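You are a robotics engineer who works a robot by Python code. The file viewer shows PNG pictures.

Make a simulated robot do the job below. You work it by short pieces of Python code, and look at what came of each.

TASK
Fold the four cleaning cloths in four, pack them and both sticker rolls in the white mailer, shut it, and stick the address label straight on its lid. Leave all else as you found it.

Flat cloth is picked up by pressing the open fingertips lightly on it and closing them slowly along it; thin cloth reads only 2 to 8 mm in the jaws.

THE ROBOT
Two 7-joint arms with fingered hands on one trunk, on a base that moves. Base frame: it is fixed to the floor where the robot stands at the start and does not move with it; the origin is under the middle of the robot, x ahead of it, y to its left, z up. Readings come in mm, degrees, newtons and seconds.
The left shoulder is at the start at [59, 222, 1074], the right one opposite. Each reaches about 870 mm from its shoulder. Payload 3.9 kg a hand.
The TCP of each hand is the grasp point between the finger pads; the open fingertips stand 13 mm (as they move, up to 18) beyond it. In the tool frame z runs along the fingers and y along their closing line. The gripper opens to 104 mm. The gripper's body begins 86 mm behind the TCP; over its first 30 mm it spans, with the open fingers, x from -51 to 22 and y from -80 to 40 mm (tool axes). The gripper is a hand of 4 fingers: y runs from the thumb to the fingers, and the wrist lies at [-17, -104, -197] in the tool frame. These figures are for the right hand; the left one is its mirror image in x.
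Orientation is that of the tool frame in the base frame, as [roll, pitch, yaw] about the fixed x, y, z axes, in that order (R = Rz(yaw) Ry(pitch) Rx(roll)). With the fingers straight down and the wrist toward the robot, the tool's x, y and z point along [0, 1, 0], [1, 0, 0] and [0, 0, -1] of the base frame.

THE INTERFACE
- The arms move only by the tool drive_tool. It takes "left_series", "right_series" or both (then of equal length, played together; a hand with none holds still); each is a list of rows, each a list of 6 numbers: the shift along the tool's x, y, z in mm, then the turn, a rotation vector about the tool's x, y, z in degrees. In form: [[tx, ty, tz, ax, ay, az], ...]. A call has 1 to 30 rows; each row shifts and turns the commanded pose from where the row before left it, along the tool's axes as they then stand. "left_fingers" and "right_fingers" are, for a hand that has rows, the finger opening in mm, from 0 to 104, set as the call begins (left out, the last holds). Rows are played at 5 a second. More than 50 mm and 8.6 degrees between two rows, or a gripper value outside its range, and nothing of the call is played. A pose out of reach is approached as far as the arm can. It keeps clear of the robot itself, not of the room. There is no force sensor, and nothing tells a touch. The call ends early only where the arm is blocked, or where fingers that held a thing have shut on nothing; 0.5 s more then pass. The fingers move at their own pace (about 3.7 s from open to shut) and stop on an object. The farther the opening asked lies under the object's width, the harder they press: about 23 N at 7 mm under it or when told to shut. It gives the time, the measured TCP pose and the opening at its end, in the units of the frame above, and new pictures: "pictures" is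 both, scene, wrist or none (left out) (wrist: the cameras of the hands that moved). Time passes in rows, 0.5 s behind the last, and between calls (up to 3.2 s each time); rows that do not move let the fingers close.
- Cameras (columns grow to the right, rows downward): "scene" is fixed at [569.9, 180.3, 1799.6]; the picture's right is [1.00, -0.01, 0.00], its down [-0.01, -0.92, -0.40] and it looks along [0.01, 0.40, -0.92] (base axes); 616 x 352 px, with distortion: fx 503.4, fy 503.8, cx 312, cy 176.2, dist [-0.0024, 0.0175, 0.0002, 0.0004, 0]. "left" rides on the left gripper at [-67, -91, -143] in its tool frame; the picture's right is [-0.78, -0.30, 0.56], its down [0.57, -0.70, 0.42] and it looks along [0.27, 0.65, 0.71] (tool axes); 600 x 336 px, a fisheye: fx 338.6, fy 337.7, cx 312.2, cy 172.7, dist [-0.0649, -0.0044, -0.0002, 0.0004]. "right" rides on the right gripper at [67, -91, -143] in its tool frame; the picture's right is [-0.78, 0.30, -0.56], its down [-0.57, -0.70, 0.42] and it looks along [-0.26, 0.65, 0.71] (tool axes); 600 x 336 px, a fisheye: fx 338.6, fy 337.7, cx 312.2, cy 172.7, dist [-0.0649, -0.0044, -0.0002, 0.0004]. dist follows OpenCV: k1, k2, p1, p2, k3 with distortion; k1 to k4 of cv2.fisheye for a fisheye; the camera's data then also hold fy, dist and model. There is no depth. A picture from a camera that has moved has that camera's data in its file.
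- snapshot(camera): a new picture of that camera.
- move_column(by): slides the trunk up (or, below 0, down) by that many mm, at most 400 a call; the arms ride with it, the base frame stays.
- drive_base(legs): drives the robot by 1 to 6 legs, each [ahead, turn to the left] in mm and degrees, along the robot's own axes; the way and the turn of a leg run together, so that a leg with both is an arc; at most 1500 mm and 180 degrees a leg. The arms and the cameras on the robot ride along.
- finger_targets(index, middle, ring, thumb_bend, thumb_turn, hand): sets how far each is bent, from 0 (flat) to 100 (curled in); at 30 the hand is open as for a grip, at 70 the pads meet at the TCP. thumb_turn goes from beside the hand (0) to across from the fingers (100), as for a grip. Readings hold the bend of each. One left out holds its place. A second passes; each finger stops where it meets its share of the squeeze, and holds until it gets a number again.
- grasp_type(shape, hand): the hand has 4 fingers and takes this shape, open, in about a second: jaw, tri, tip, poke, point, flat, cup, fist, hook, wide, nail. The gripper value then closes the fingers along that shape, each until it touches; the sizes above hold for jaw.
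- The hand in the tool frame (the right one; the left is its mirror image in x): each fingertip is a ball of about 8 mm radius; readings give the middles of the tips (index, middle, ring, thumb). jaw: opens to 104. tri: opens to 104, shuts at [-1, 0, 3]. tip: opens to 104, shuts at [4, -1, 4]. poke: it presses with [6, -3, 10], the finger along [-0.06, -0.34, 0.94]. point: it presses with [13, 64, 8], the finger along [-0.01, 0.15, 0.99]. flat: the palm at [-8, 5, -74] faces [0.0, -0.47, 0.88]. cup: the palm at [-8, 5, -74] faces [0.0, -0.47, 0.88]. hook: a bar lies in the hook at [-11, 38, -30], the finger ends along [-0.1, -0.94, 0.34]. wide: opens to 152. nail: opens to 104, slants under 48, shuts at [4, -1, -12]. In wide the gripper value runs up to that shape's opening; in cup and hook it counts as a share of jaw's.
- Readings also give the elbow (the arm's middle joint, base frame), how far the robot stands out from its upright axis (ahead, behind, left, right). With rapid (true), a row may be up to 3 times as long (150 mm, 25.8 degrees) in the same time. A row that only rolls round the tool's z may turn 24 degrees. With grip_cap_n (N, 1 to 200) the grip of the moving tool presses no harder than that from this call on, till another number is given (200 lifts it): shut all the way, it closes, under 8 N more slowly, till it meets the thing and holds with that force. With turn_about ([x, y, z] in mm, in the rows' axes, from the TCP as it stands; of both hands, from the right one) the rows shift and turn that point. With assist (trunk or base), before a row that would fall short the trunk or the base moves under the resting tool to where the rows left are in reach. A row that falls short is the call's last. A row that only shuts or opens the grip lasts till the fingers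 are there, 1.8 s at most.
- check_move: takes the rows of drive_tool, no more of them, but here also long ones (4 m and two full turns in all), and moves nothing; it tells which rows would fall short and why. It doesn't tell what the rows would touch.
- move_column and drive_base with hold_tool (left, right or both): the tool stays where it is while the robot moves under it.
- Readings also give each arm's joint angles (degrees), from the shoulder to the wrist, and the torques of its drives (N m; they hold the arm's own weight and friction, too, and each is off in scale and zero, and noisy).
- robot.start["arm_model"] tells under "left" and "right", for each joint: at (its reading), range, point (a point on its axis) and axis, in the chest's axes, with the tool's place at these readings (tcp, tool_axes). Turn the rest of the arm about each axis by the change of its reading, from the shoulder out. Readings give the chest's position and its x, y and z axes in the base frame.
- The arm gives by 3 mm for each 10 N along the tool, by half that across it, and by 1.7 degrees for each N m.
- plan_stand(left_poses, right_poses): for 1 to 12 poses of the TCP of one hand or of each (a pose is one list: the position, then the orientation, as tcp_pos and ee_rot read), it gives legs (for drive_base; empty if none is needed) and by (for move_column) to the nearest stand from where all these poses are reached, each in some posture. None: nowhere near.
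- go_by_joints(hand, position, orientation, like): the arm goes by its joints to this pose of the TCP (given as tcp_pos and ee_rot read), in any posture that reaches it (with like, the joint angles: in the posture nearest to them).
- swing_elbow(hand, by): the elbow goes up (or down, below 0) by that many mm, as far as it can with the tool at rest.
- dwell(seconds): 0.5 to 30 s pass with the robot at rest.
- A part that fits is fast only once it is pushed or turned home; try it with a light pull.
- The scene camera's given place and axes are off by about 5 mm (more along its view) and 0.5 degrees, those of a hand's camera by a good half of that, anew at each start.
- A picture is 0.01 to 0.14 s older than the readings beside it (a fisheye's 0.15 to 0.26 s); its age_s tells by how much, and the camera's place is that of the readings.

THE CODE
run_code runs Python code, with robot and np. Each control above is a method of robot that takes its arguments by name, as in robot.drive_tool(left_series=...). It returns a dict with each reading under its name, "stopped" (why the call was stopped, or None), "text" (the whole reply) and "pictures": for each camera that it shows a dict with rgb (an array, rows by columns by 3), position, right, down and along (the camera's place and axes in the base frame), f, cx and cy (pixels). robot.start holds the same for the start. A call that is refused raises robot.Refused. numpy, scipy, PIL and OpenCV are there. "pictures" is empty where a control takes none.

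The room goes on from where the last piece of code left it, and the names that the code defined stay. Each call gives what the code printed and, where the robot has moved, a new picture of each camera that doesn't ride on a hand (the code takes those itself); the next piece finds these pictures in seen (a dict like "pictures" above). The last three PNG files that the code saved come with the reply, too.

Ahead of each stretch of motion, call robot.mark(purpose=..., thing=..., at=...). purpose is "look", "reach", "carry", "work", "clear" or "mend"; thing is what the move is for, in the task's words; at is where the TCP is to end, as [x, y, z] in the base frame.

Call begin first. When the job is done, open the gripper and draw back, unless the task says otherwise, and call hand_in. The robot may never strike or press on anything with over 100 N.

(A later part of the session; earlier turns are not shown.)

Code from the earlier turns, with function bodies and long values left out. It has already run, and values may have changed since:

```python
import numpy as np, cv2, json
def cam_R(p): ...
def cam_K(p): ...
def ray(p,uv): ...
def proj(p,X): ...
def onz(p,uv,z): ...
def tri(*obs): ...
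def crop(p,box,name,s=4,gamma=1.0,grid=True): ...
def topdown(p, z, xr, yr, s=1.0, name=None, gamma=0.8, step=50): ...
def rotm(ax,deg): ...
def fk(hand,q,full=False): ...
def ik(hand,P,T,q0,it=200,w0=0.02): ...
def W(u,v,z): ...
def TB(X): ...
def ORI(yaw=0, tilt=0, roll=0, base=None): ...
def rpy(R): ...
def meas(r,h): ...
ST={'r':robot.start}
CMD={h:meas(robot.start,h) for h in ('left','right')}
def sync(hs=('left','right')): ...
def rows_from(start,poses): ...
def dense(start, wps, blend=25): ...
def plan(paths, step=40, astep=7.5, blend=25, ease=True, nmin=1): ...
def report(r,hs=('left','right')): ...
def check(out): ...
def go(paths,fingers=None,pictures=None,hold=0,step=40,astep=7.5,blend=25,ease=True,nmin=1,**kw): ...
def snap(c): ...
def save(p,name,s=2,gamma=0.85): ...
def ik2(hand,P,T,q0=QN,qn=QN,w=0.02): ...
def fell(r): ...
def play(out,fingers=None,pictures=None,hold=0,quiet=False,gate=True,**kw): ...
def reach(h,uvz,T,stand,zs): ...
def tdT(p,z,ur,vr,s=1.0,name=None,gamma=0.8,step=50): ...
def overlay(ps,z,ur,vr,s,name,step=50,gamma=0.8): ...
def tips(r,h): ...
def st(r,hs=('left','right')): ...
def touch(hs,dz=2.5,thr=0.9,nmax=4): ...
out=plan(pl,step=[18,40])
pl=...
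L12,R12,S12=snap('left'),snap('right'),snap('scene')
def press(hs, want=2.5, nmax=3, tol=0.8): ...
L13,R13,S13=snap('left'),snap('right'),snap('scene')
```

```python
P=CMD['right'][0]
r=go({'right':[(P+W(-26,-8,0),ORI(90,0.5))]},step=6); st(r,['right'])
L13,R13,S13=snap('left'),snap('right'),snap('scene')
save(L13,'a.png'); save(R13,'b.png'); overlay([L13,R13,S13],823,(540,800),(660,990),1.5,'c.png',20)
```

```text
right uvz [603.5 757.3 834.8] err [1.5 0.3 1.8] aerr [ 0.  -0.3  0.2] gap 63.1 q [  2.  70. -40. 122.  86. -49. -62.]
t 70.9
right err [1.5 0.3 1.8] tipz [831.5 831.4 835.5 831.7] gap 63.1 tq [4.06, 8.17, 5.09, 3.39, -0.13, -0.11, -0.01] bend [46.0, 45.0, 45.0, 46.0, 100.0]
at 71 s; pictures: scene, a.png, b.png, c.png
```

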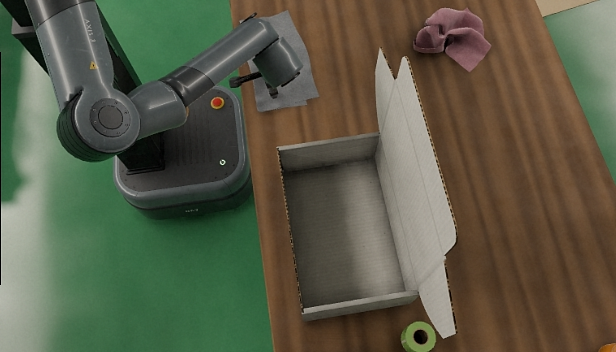

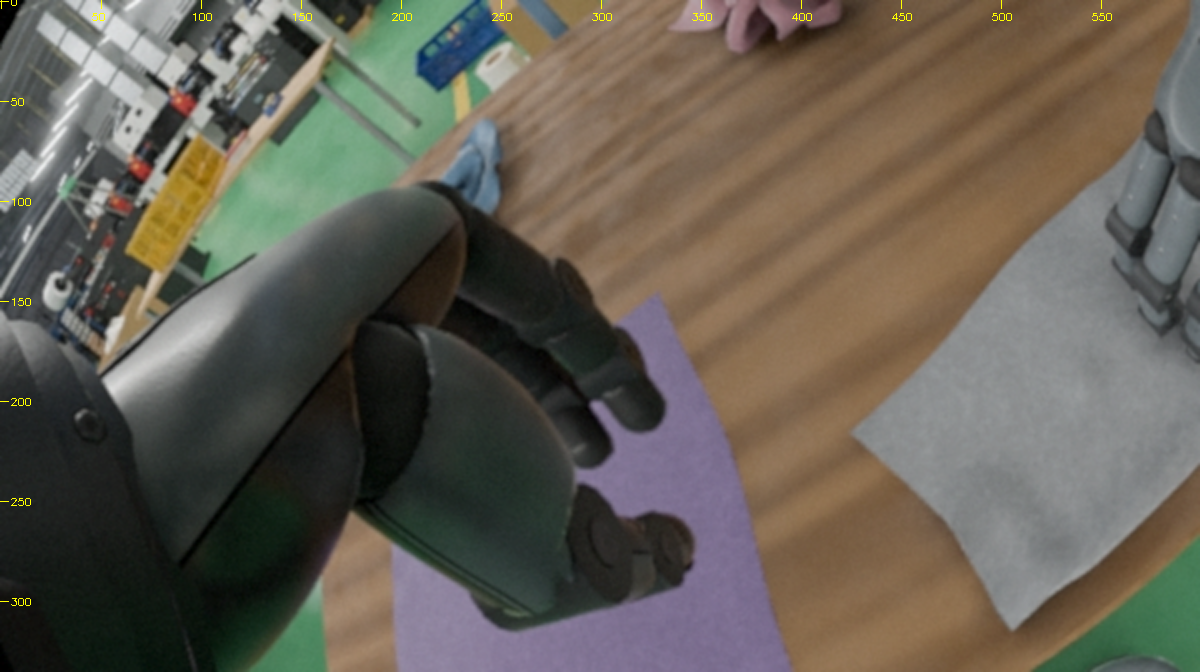

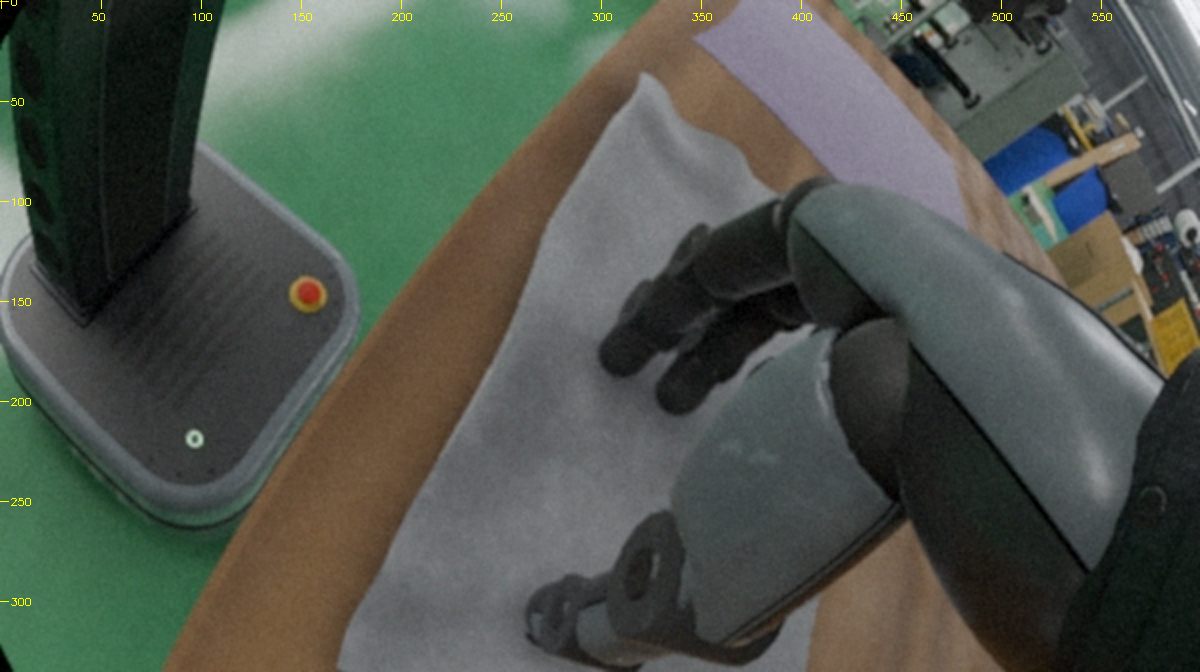

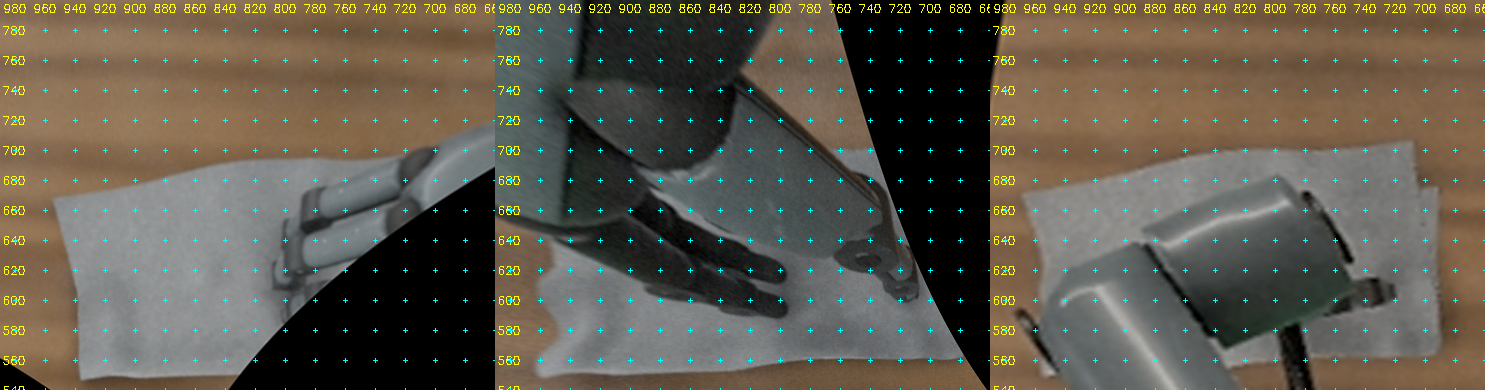

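```python
robot.mark(purpose="mend",thing="grey cleaning cloth",at=W(687,747,831).tolist())
r=go({'right':[(W(606,757,852),ORI(90,0.5)),(W(683,747,852),ORI(90,0.5)),(W(687,747,831),ORI(90,0.5))]},fingers={'right':56},step=[15,30,10],blend=10)
r=press(['right'],3.0)
L14,R14,S14=snap('left'),snap('right'),snap('scene')
crop(L14,(420,0,600,200),'a.png',5,1.2); save(R14,'b.png'); crop(S14,(240,0,380,130),'c.png',7)
```

```text
STOPPED: stopped in row 4 (right hand): the held thing left the tool; the commanded pose is now the measured one
right uvz [640.3 753.3 851.5] err [-46.7   6.3  20.5] aerr [0.2 0.  0.1] gap 53.8 q [  8.  68. -38. 118.  90. -53. -62.]
t 72.1
['stopped in row 4 (right hand): the held thing left the tool; the commanded pose is now the measured one']
Traceback (most recent call last):
  File "code30", line 3, in <module>
    r=go({'right':[(W(606,757,852),ORI(90,0.5)),(W(683,747,852),ORI(90,0.5)),(W(687,747,831),ORI(90,0.5))]},fingers={'right':56},step=[15,30,10],blend=10)
  File "code5", line 81, in go
    return play(plan(paths,step,astep,blend,ease,nmin),fingers,pictures,hold,**kw)
  File "code8", line 30, in play
    report(r,list(out)); print([l for l in r['text'].split('\n') if 'reach' in l or 'stop' in l or 'block' in l]); sync(list(out)); raise RuntimeError('stopped: '+str(r['stopped']))
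                                                                                                                                    ^^^^^^^^^^^^^^^^^^^^^^^^^^^^^^^^^^^^^^^^^^^^^^^^^
RuntimeError: stopped: stopped in row 4 (right hand): the held thing left the tool; the commanded pose is now the measured one
at 72 s; pictures: scene
```

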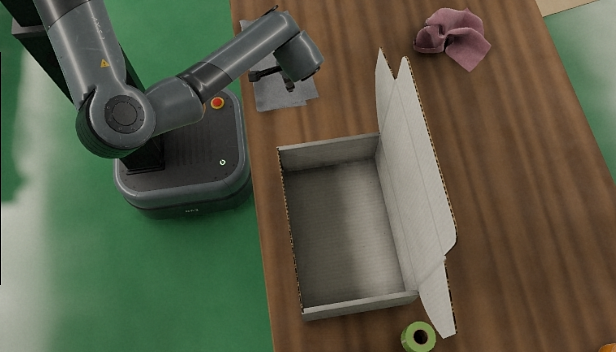

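```python
r=go({'right':[(W(683,747,852),ORI(90,0.5)),(W(687,747,831),ORI(90,0.5))]},step=[30,10],blend=10)
r=press(['right'],3.0)
L14,R14,S14=snap('left'),snap('right'),snap('scene')
crop(L14,(420,0,600,200),'a.png',5,1.2); save(R14,'b.png'); crop(S14,(240,0,380,130),'c.png',7)
```

```text
right uvz [686.6 747.3 834.4] err [-0.4  0.3  3.4] aerr [-0.1 -0.3 -0. ] gap 56.0 q [ 14.  61. -40. 107.  91. -57. -66.]
t 73.5
touch z {'right': np.float64(834.4)}
right err [-0.4  0.3  3.4] tipz [830.6 832.  834.6 831.1] gap 56.0 tq [6.53, 6.81, 5.45, 2.87, -0.2, 0.26, -0.2] bend [49.0, 49.0, 48.0, 49.0, 100.0]
at 74 s; pictures: scene, a.png, b.png, c.png
```

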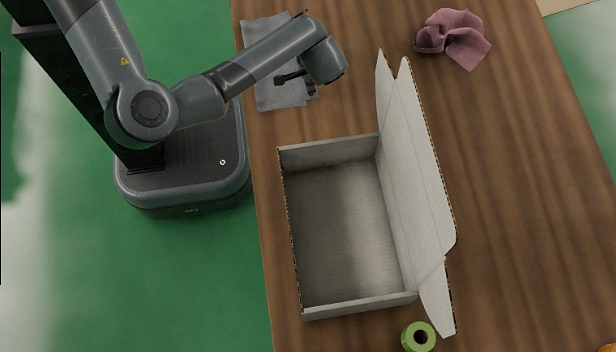

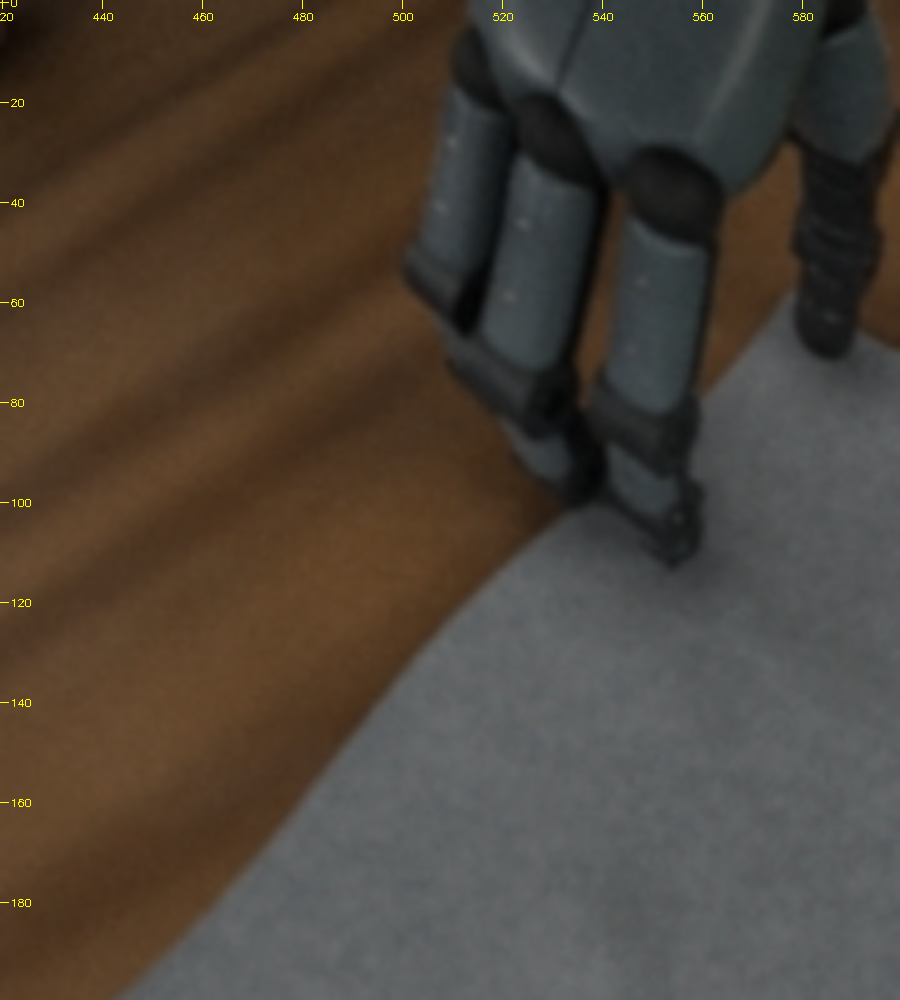

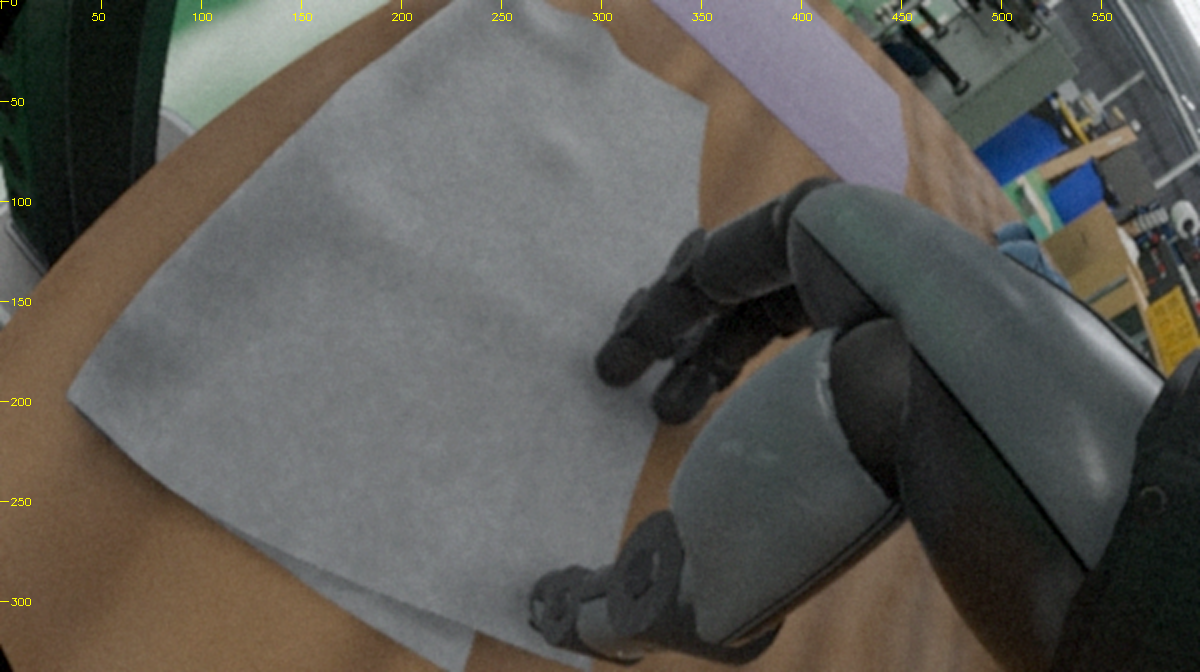

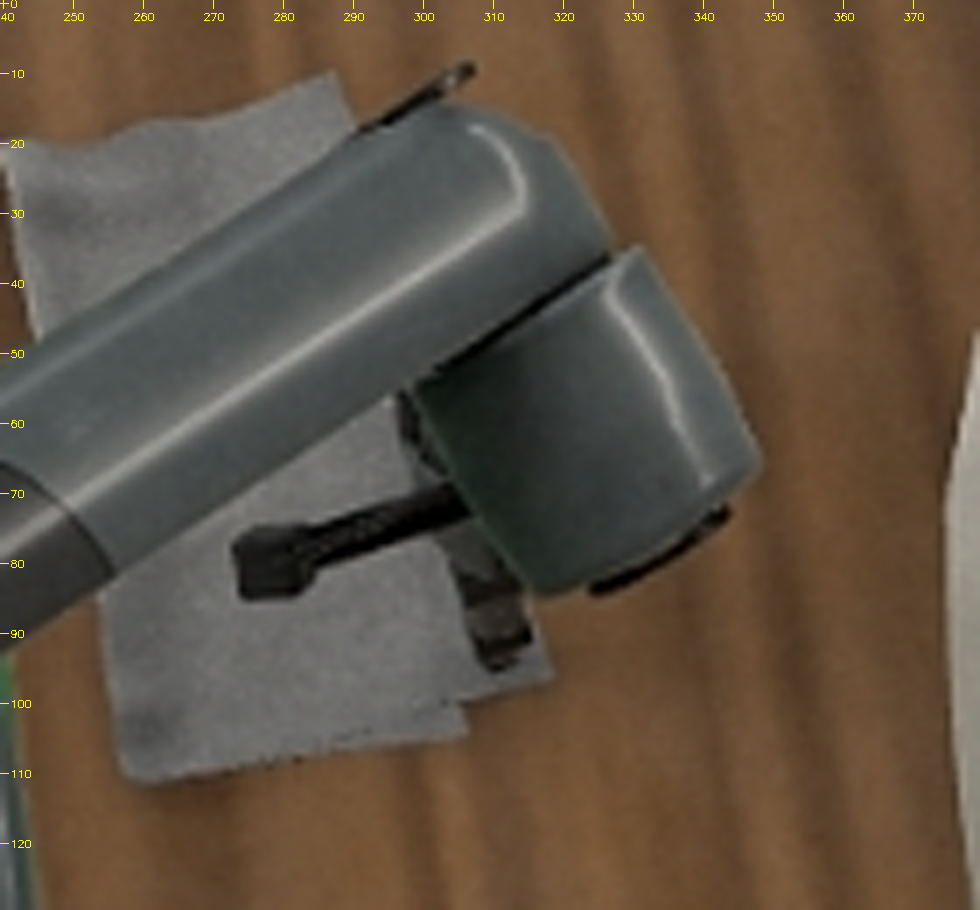

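```python
r=play({'right':[]},fingers={'right':0},hold=10); st(r,['right'])
La,Ra=snap('left'),snap('right')
r=go({'right':[(W(680,747,855),ORI(90,0.5)),(W(655,744,885),ORI(89,0.5))]},step=12)
L15,R15,S15=snap('left'),snap('right'),snap('scene')
save(Ra,'a.png'); save(R15,'b.png'); save(L15,'c.png')
```

```text
right uvz [686.8 747.7 835.3] err [-0.2  0.7  4.3] aerr [ 0.1 -0.3  0. ] gap 0.0 q [ 15.  61. -40. 107.  91. -57. -66.]
t 78.5
right err [-0.2  0.7  4.3] tipz [831.9 832.4 834.4 832.2] gap 0.0 tq [6.11, 7.75, 5.58, 2.33, -0.64, 0.28, -0.17] bend [70.0, 71.0, 72.0, 69.0, 100.0]
right uvz [653.5 743.9 885.9] err [-1.5 -0.1  0.9] aerr [0.1 0.1 0.2] gap 0.0 q [  9.  71. -34. 120.  94. -56. -61.]
t 80.3
at 80 s; pictures: scene, a.png, b.png, c.png
```

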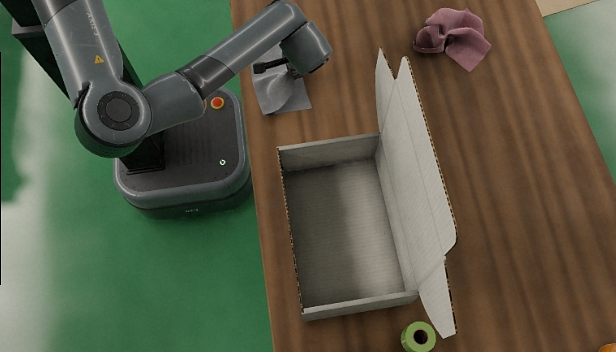

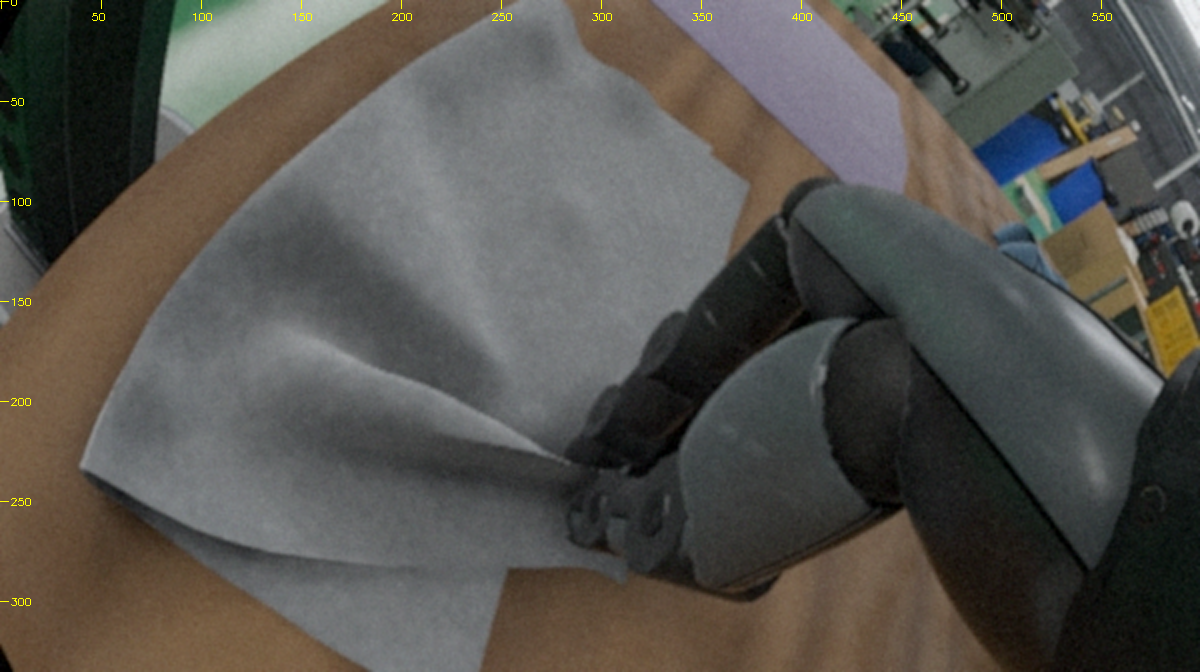

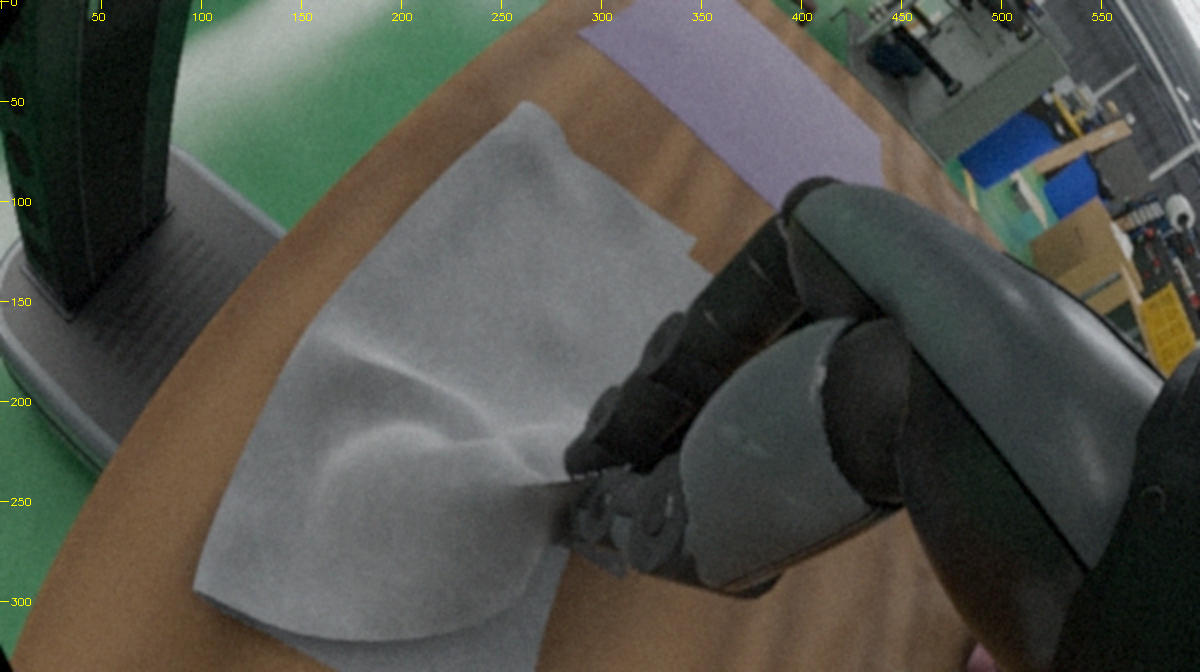

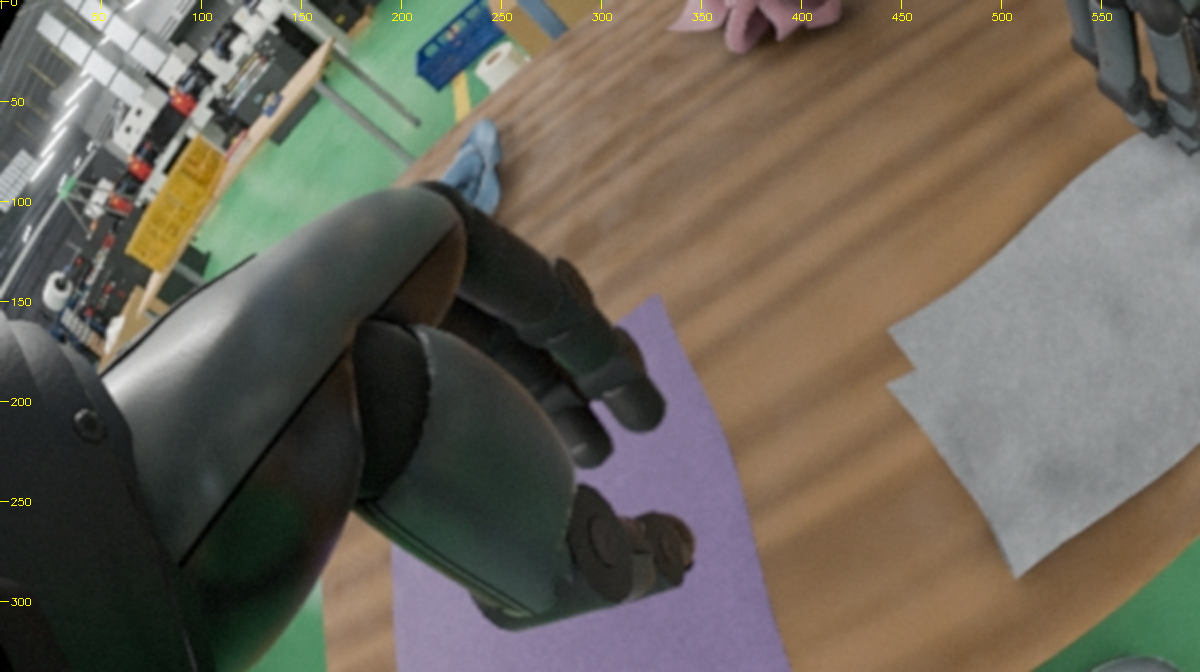

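```python
overlay([L15,R15,S15],822,(520,780),(650,980),1.5,'a.png',20)
print('L: top corner, bottom corner, fold end',TB(onz(L15,[(444,165),(443.5,192),(508,288)],822)))
print('R: bottom L corner, fold L end, fold R end',TB(onz(R15,[(347,119),(265,50),(97,295)],822)))
print('S: bottom R corner, fold R end',TB(onz(S15,[(311,108.5),(263,114)],821)))
crop(S15,(240,20,340,130),'b.png',8); crop(L15,(420,40,600,300),'c.png',4,1.3)
```

```text
L: top corner, bottom corner, fold end [[702.4 912.2 822. ]
 [678.2 927.8 822. ]
 [566.3 923.8 822. ]]
R: bottom L corner, fold L end, fold R end [[681.1 935.5 822. ]
 [567.  945.4 822. ]
 [570.8 665.7 822. ]]
S: bottom R corner, fold R end [[683.9 680.4 821. ]
 [575.3 683.7 821. ]]
at 80 s; pictures: a.png, b.png, c.png
```

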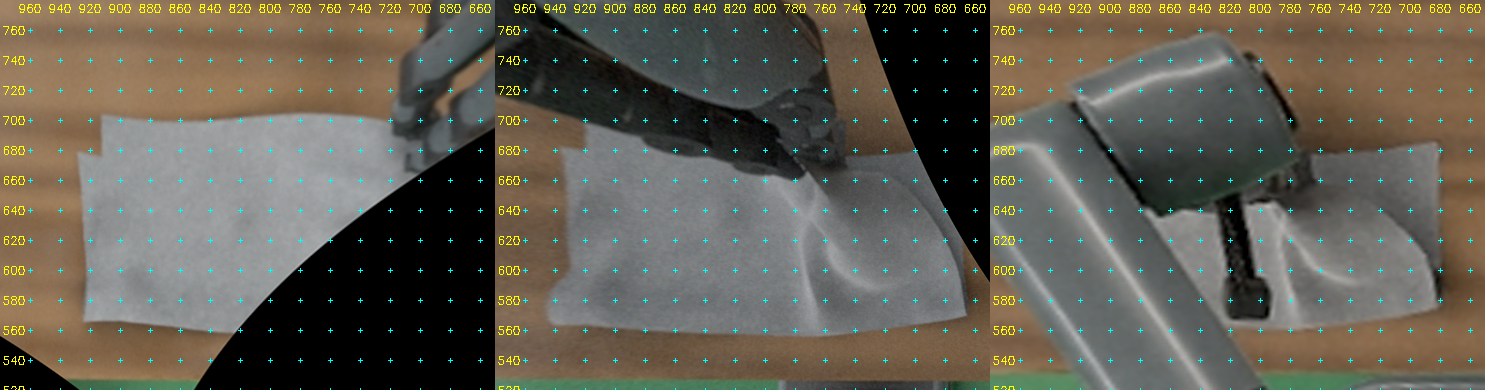

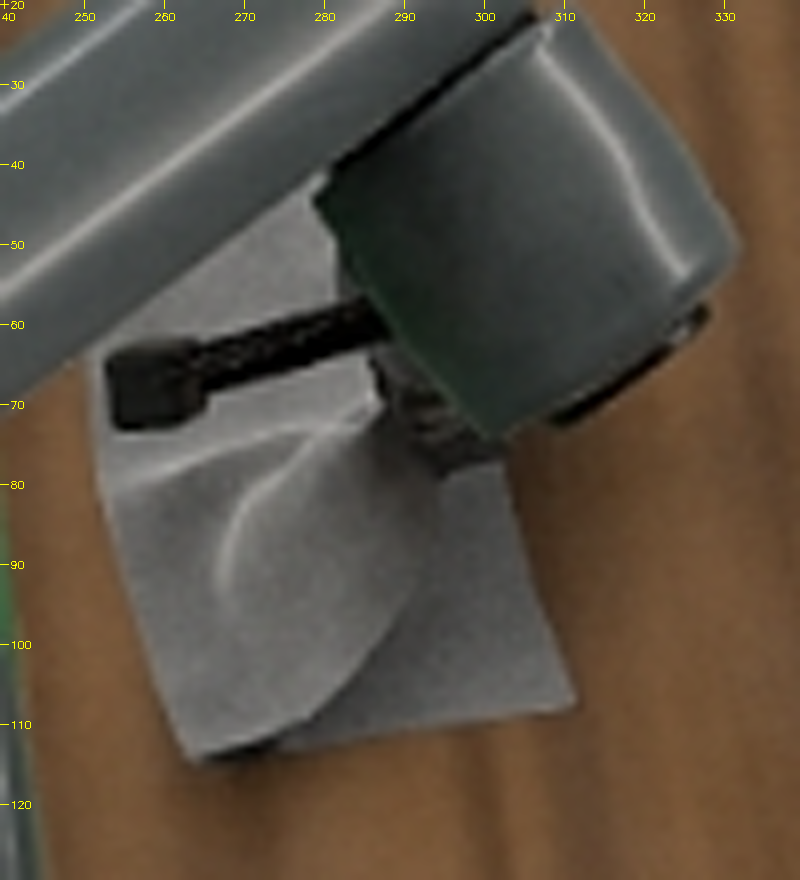

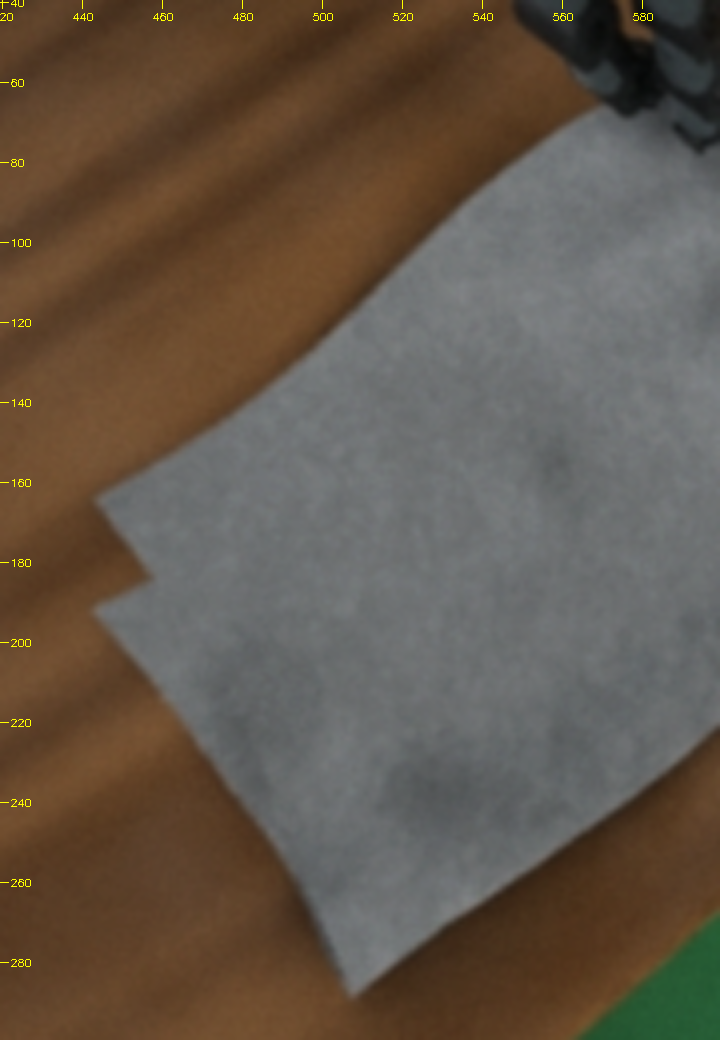

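```python
robot.mark(purpose="mend",thing="grey cleaning cloth",at=W(664,748,838).tolist())
r=go({'right':[(W(620,748,915),ORI(89,0.5)),(W(585,752,925),ORI(89,0.5))]},step=15)
L16,R16,S16=snap('left'),snap('right'),snap('scene')
save(R16,'a.png'); save(L16,'b.png'); overlay([L16,R16,S16],822,(520,780),(650,980),1.5,'c.png',20)
```

```text
right uvz [584.6 752.4 925.9] err [-0.4  0.4  0.9] aerr [ 0.  -0.  -0.3] gap 0.0 q [ -5.  85. -26. 137.  95. -47. -55.]
t 82.1
at 82 s; pictures: scene, a.png, b.png, c.png
```

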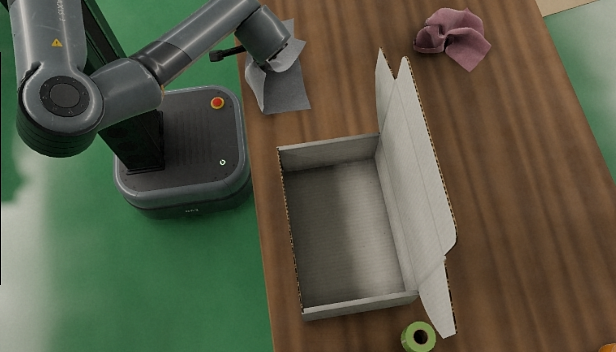

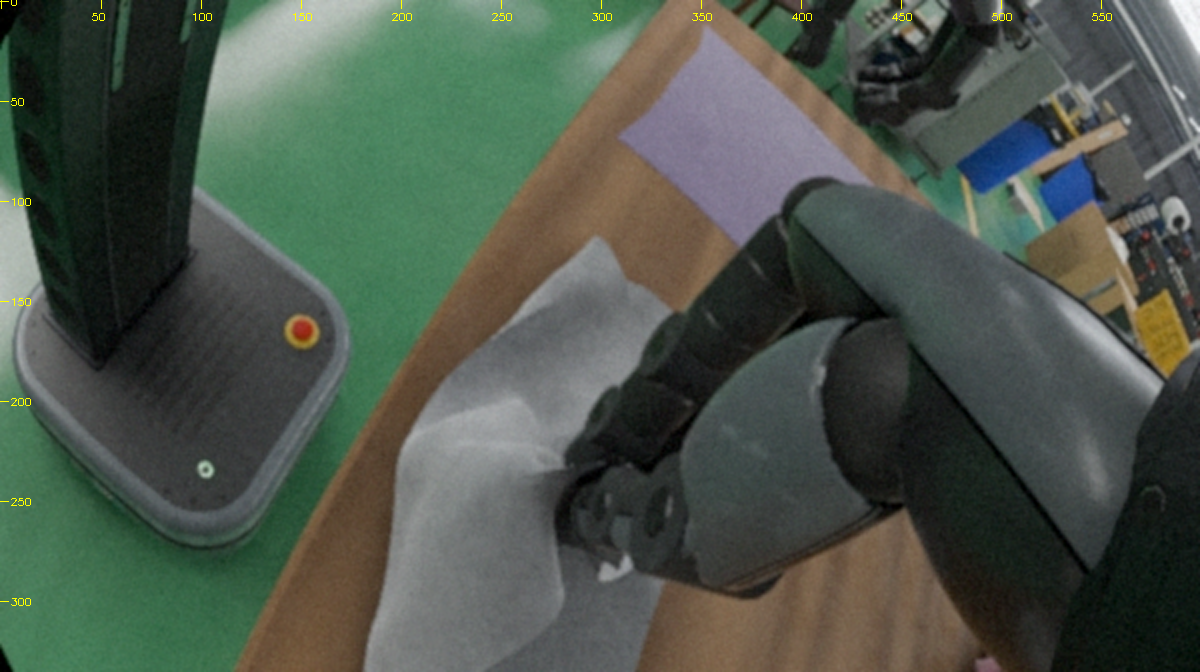

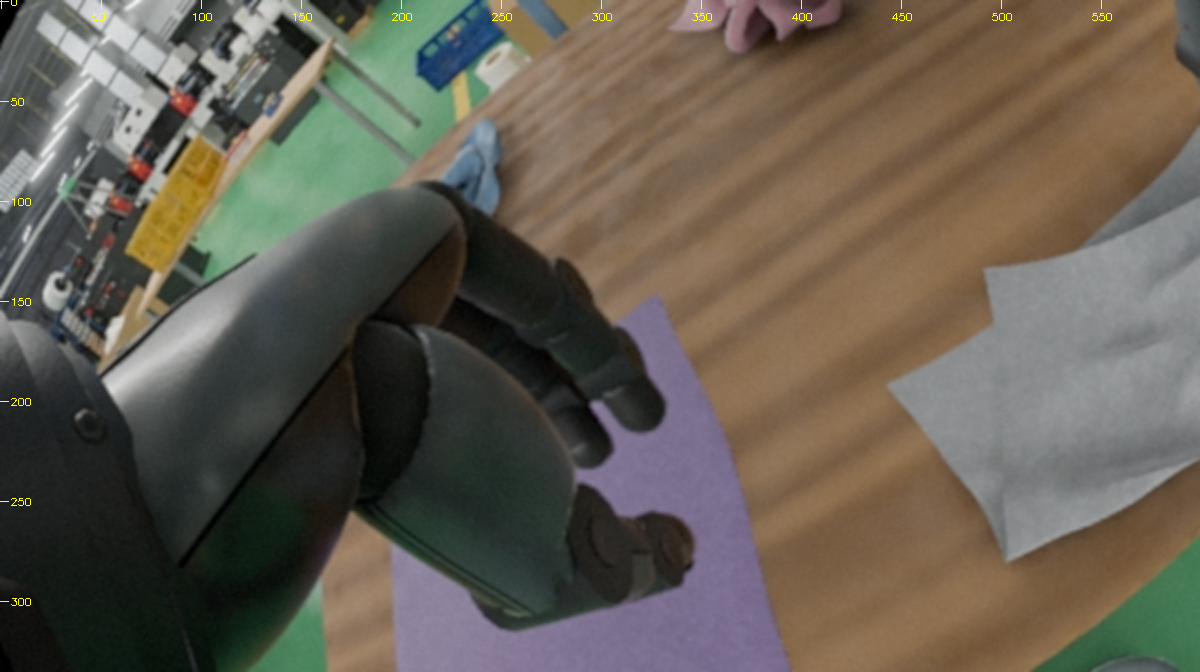

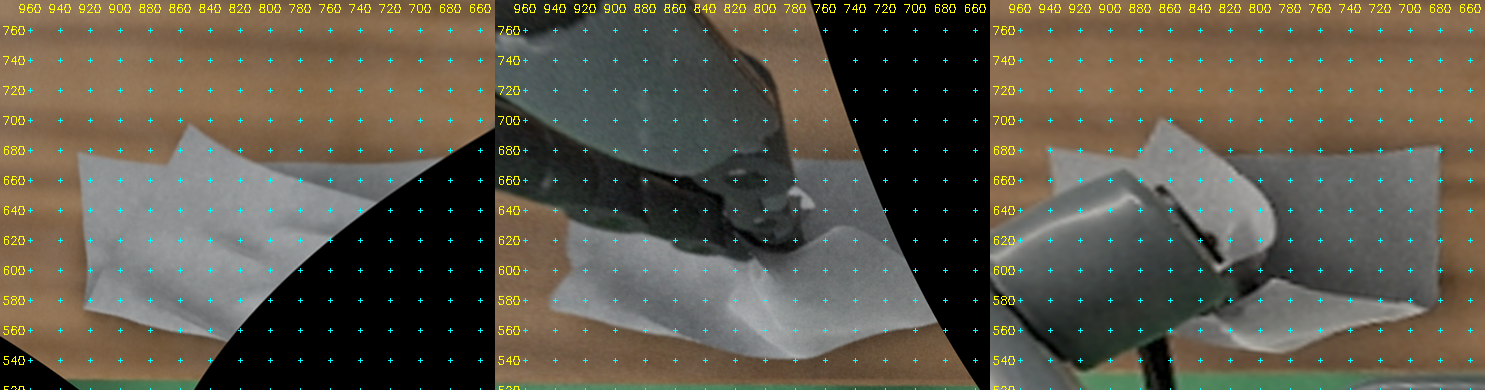

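```python
r=go({'right':[(W(630,760,895),ORI(89,0.5)),(W(664,765,858),ORI(90,0.5)),(W(666,762,842),ORI(90,0.5))]},step=15)
L17,R17,S17=snap('left'),snap('right'),snap('scene')
save(R17,'a.png'); save(L17,'b.png'); overlay([L17,R17,S17],822,(520,780),(650,980),1.5,'c.png',20)
```

```text
right uvz [665.6 762.2 842.6] err [-0.4  0.2  0.6] aerr [ 0.1 -0.2 -0.2] gap 0.0 q [ 11.  63. -40. 113.  88. -56. -62.]
t 84.4
at 84 s; pictures: scene, a.png, b.png, c.png
```

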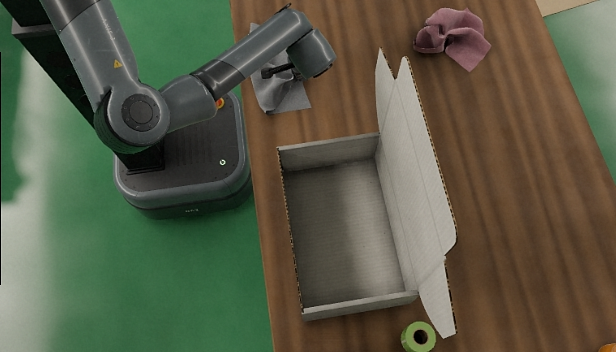

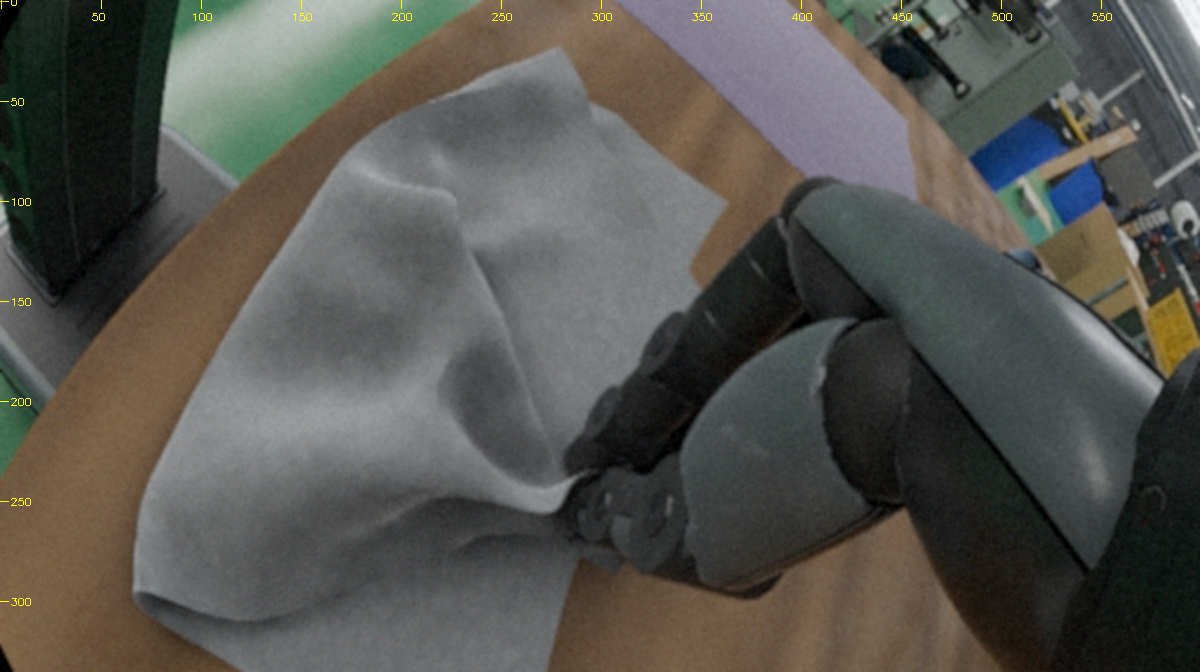

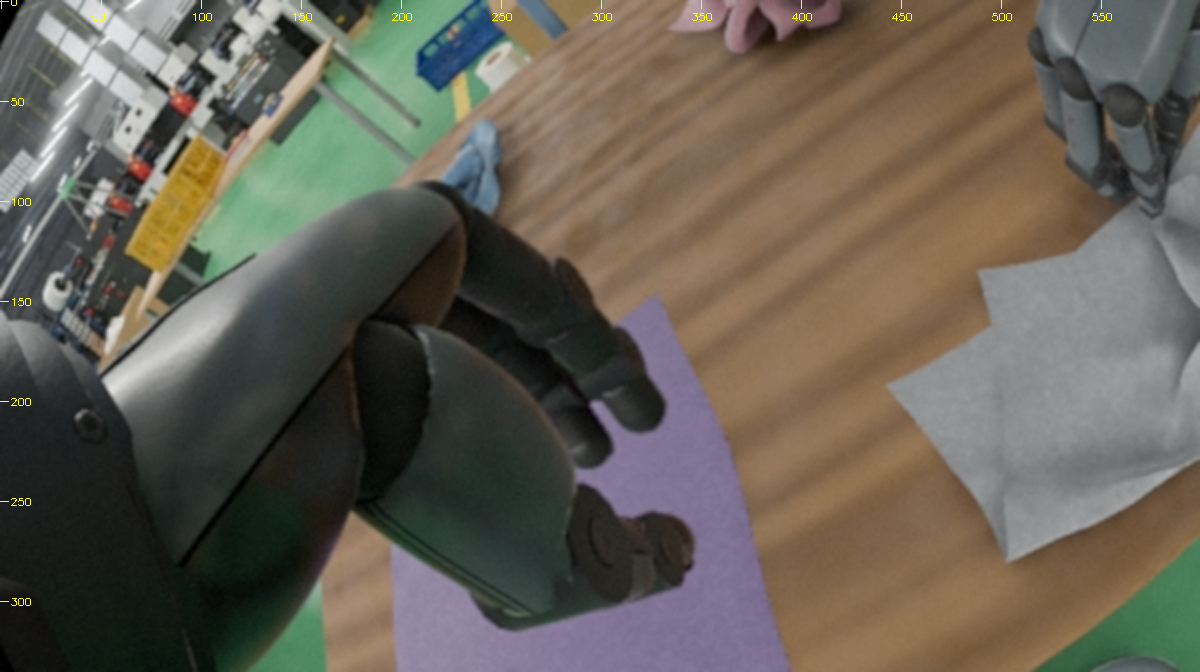

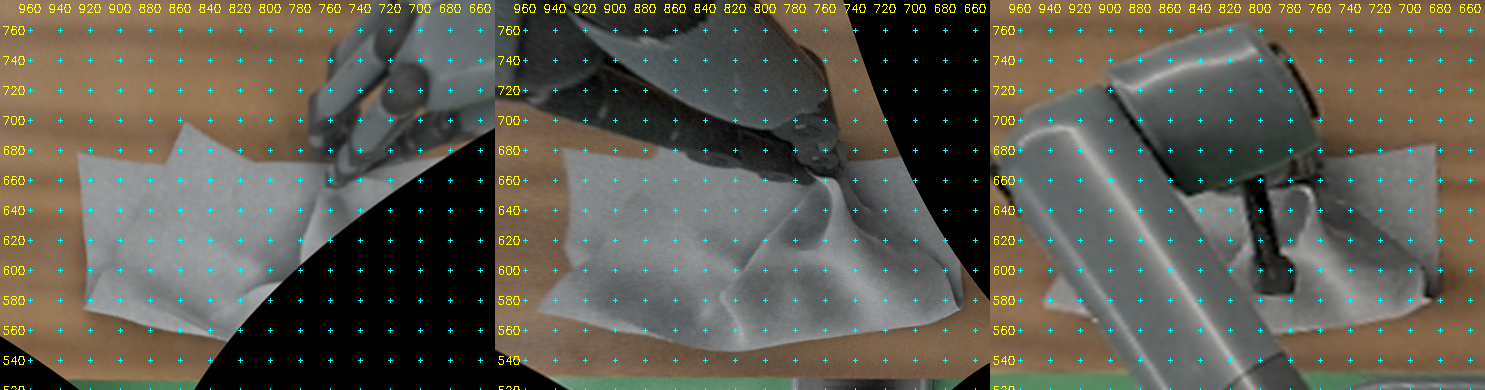

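```python
def tcp_for(h,tipW,R,i=0,r=None):
    t=np.array((r or ST['r'])[h+'_fingertips'][i]); return np.array(tipW)-R@t
print(TB(onz(L17,[(489.5,135)],821)))
Rl=ORI(-30,-12)
P1=tcp_for('left',W(688,853,826),Rl)
robot.mark(purpose="mend",thing="grey cleaning cloth",at=P1.tolist())
r=go({'left':[(P1+W(0,25,60),Rl),(P1+[0,0,15],Rl),(P1,Rl)]},step=[40,25,10])
r=press(['left'],2.5); print(tips(r,'left'))
L18,R18,S18=snap('left'),snap('right'),snap('scene')
save(R18,'a.png'); save(L18,'b.png')
```

```text
[[698.6 856.  821. ]]
left uvz [676.7 871.3 835.5] err [0.4 0.6 1.6] aerr [-0.  -0.2 -0.1] gap 24.5 q [ 56.  26. -95. 101.  27. -62.  76.]
t 86.8
touch z {'left': np.float64(834.6)}
left err [1.  0.4 2.7] tipz [826.6 827.4 830.8 835.3] gap 24.5 tq [10.02, 0.36, 5.29, 4.38, -0.52, 0.17, 0.0] bend [62.0, 61.0, 61.0, 60.0, 100.0]
[[688.5 854.9 826.6]
 [699.  871.2 827.4]
 [709.7 888.1 830.8]
 [659.5 881.5 835.3]]
at 88 s; pictures: scene, a.png, b.png
```

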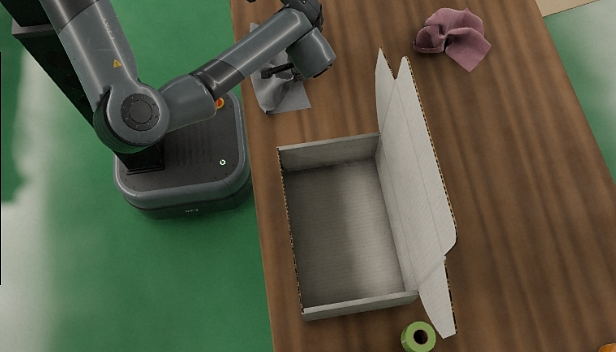

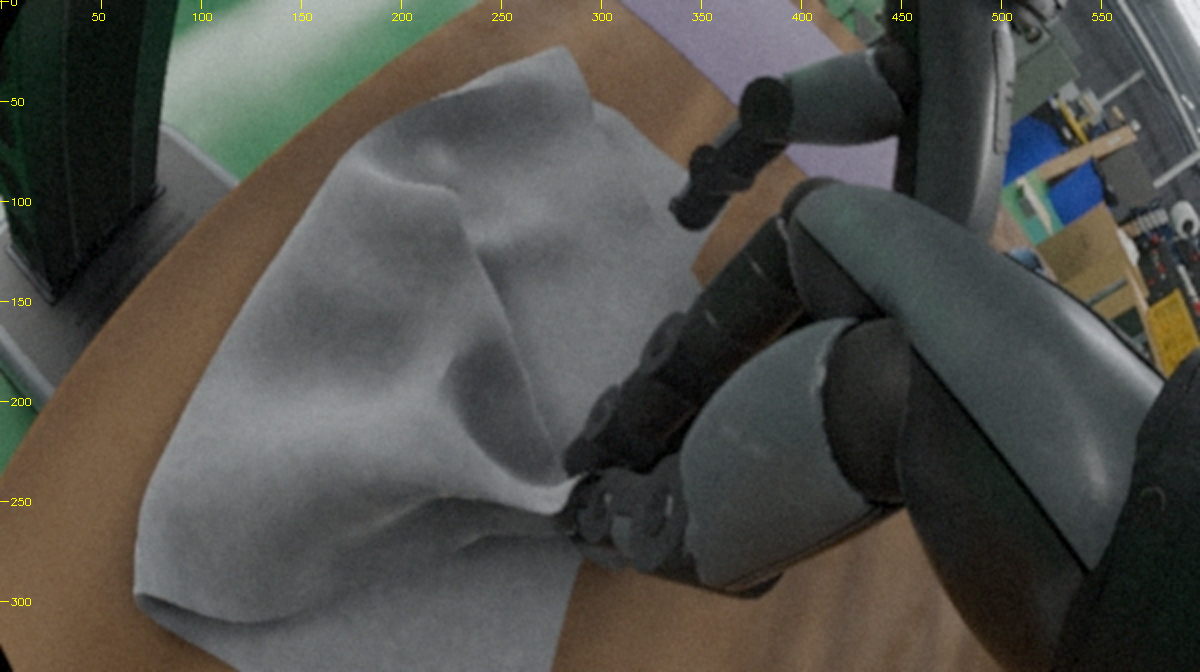

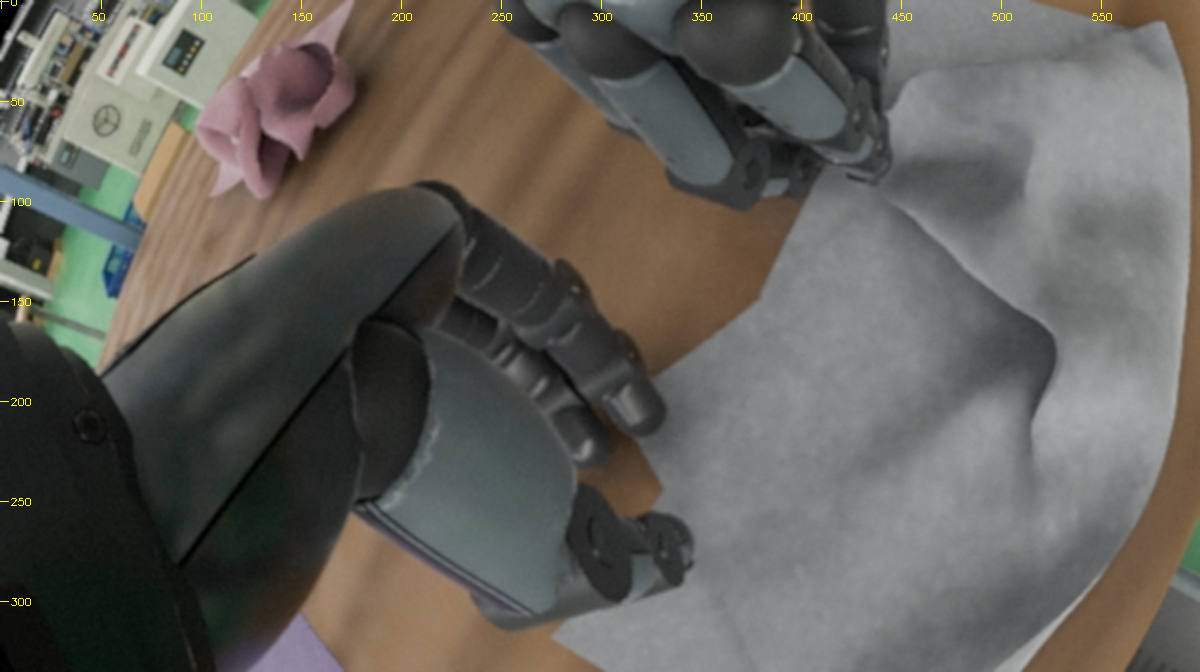

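```python
Pl,Rl=CMD['left']
r=go({'left':[(Pl+W(-2,66,0),Rl)],'right':[(W(666,716,846),ORI(90,0.5))]},step=8); st(r)
L18,R18,S18=snap('left'),snap('right'),snap('scene')
save(R18,'a.png'); save(L18,'b.png'); overlay([L18,R18,S18],822,(520,780),(650,980),1.5,'c.png',20)
```

```text
left uvz [673.2 932.3 836.3] err [-1.1 -4.4  4.4] aerr [-0.8 -0.4 -0.6] gap 25.5 q [ 53.  37. -96. 110.  24. -59.  75.]
right uvz [664.7 717.6 846.5] err [-1.3  1.6  0.5] aerr [ 0.4 -0.2 -0.1] gap 0.0 q [  9.  67. -35. 110.  95. -57. -70.]
t 90.5
left err [-1.1 -4.4  4.4] tipz [827.6 829.1 832.3 836.8] gap 25.5 tq [9.26, 6.27, 3.27, 1.67, -0.04, -1.56, -0.34] bend [58.0, 61.0, 61.0, 60.0, 100.0]
right err [-1.3  1.6  0.5] tipz [842.7 841.7 845.5 844. ] gap 0.0 tq [6.45, 12.01, 8.2, 1.45, -1.09, -0.44, -0.08] bend [70.0, 70.0, 72.0, 70.0, 100.0]
at 90 s; pictures: scene, a.png, b.png, c.png
```

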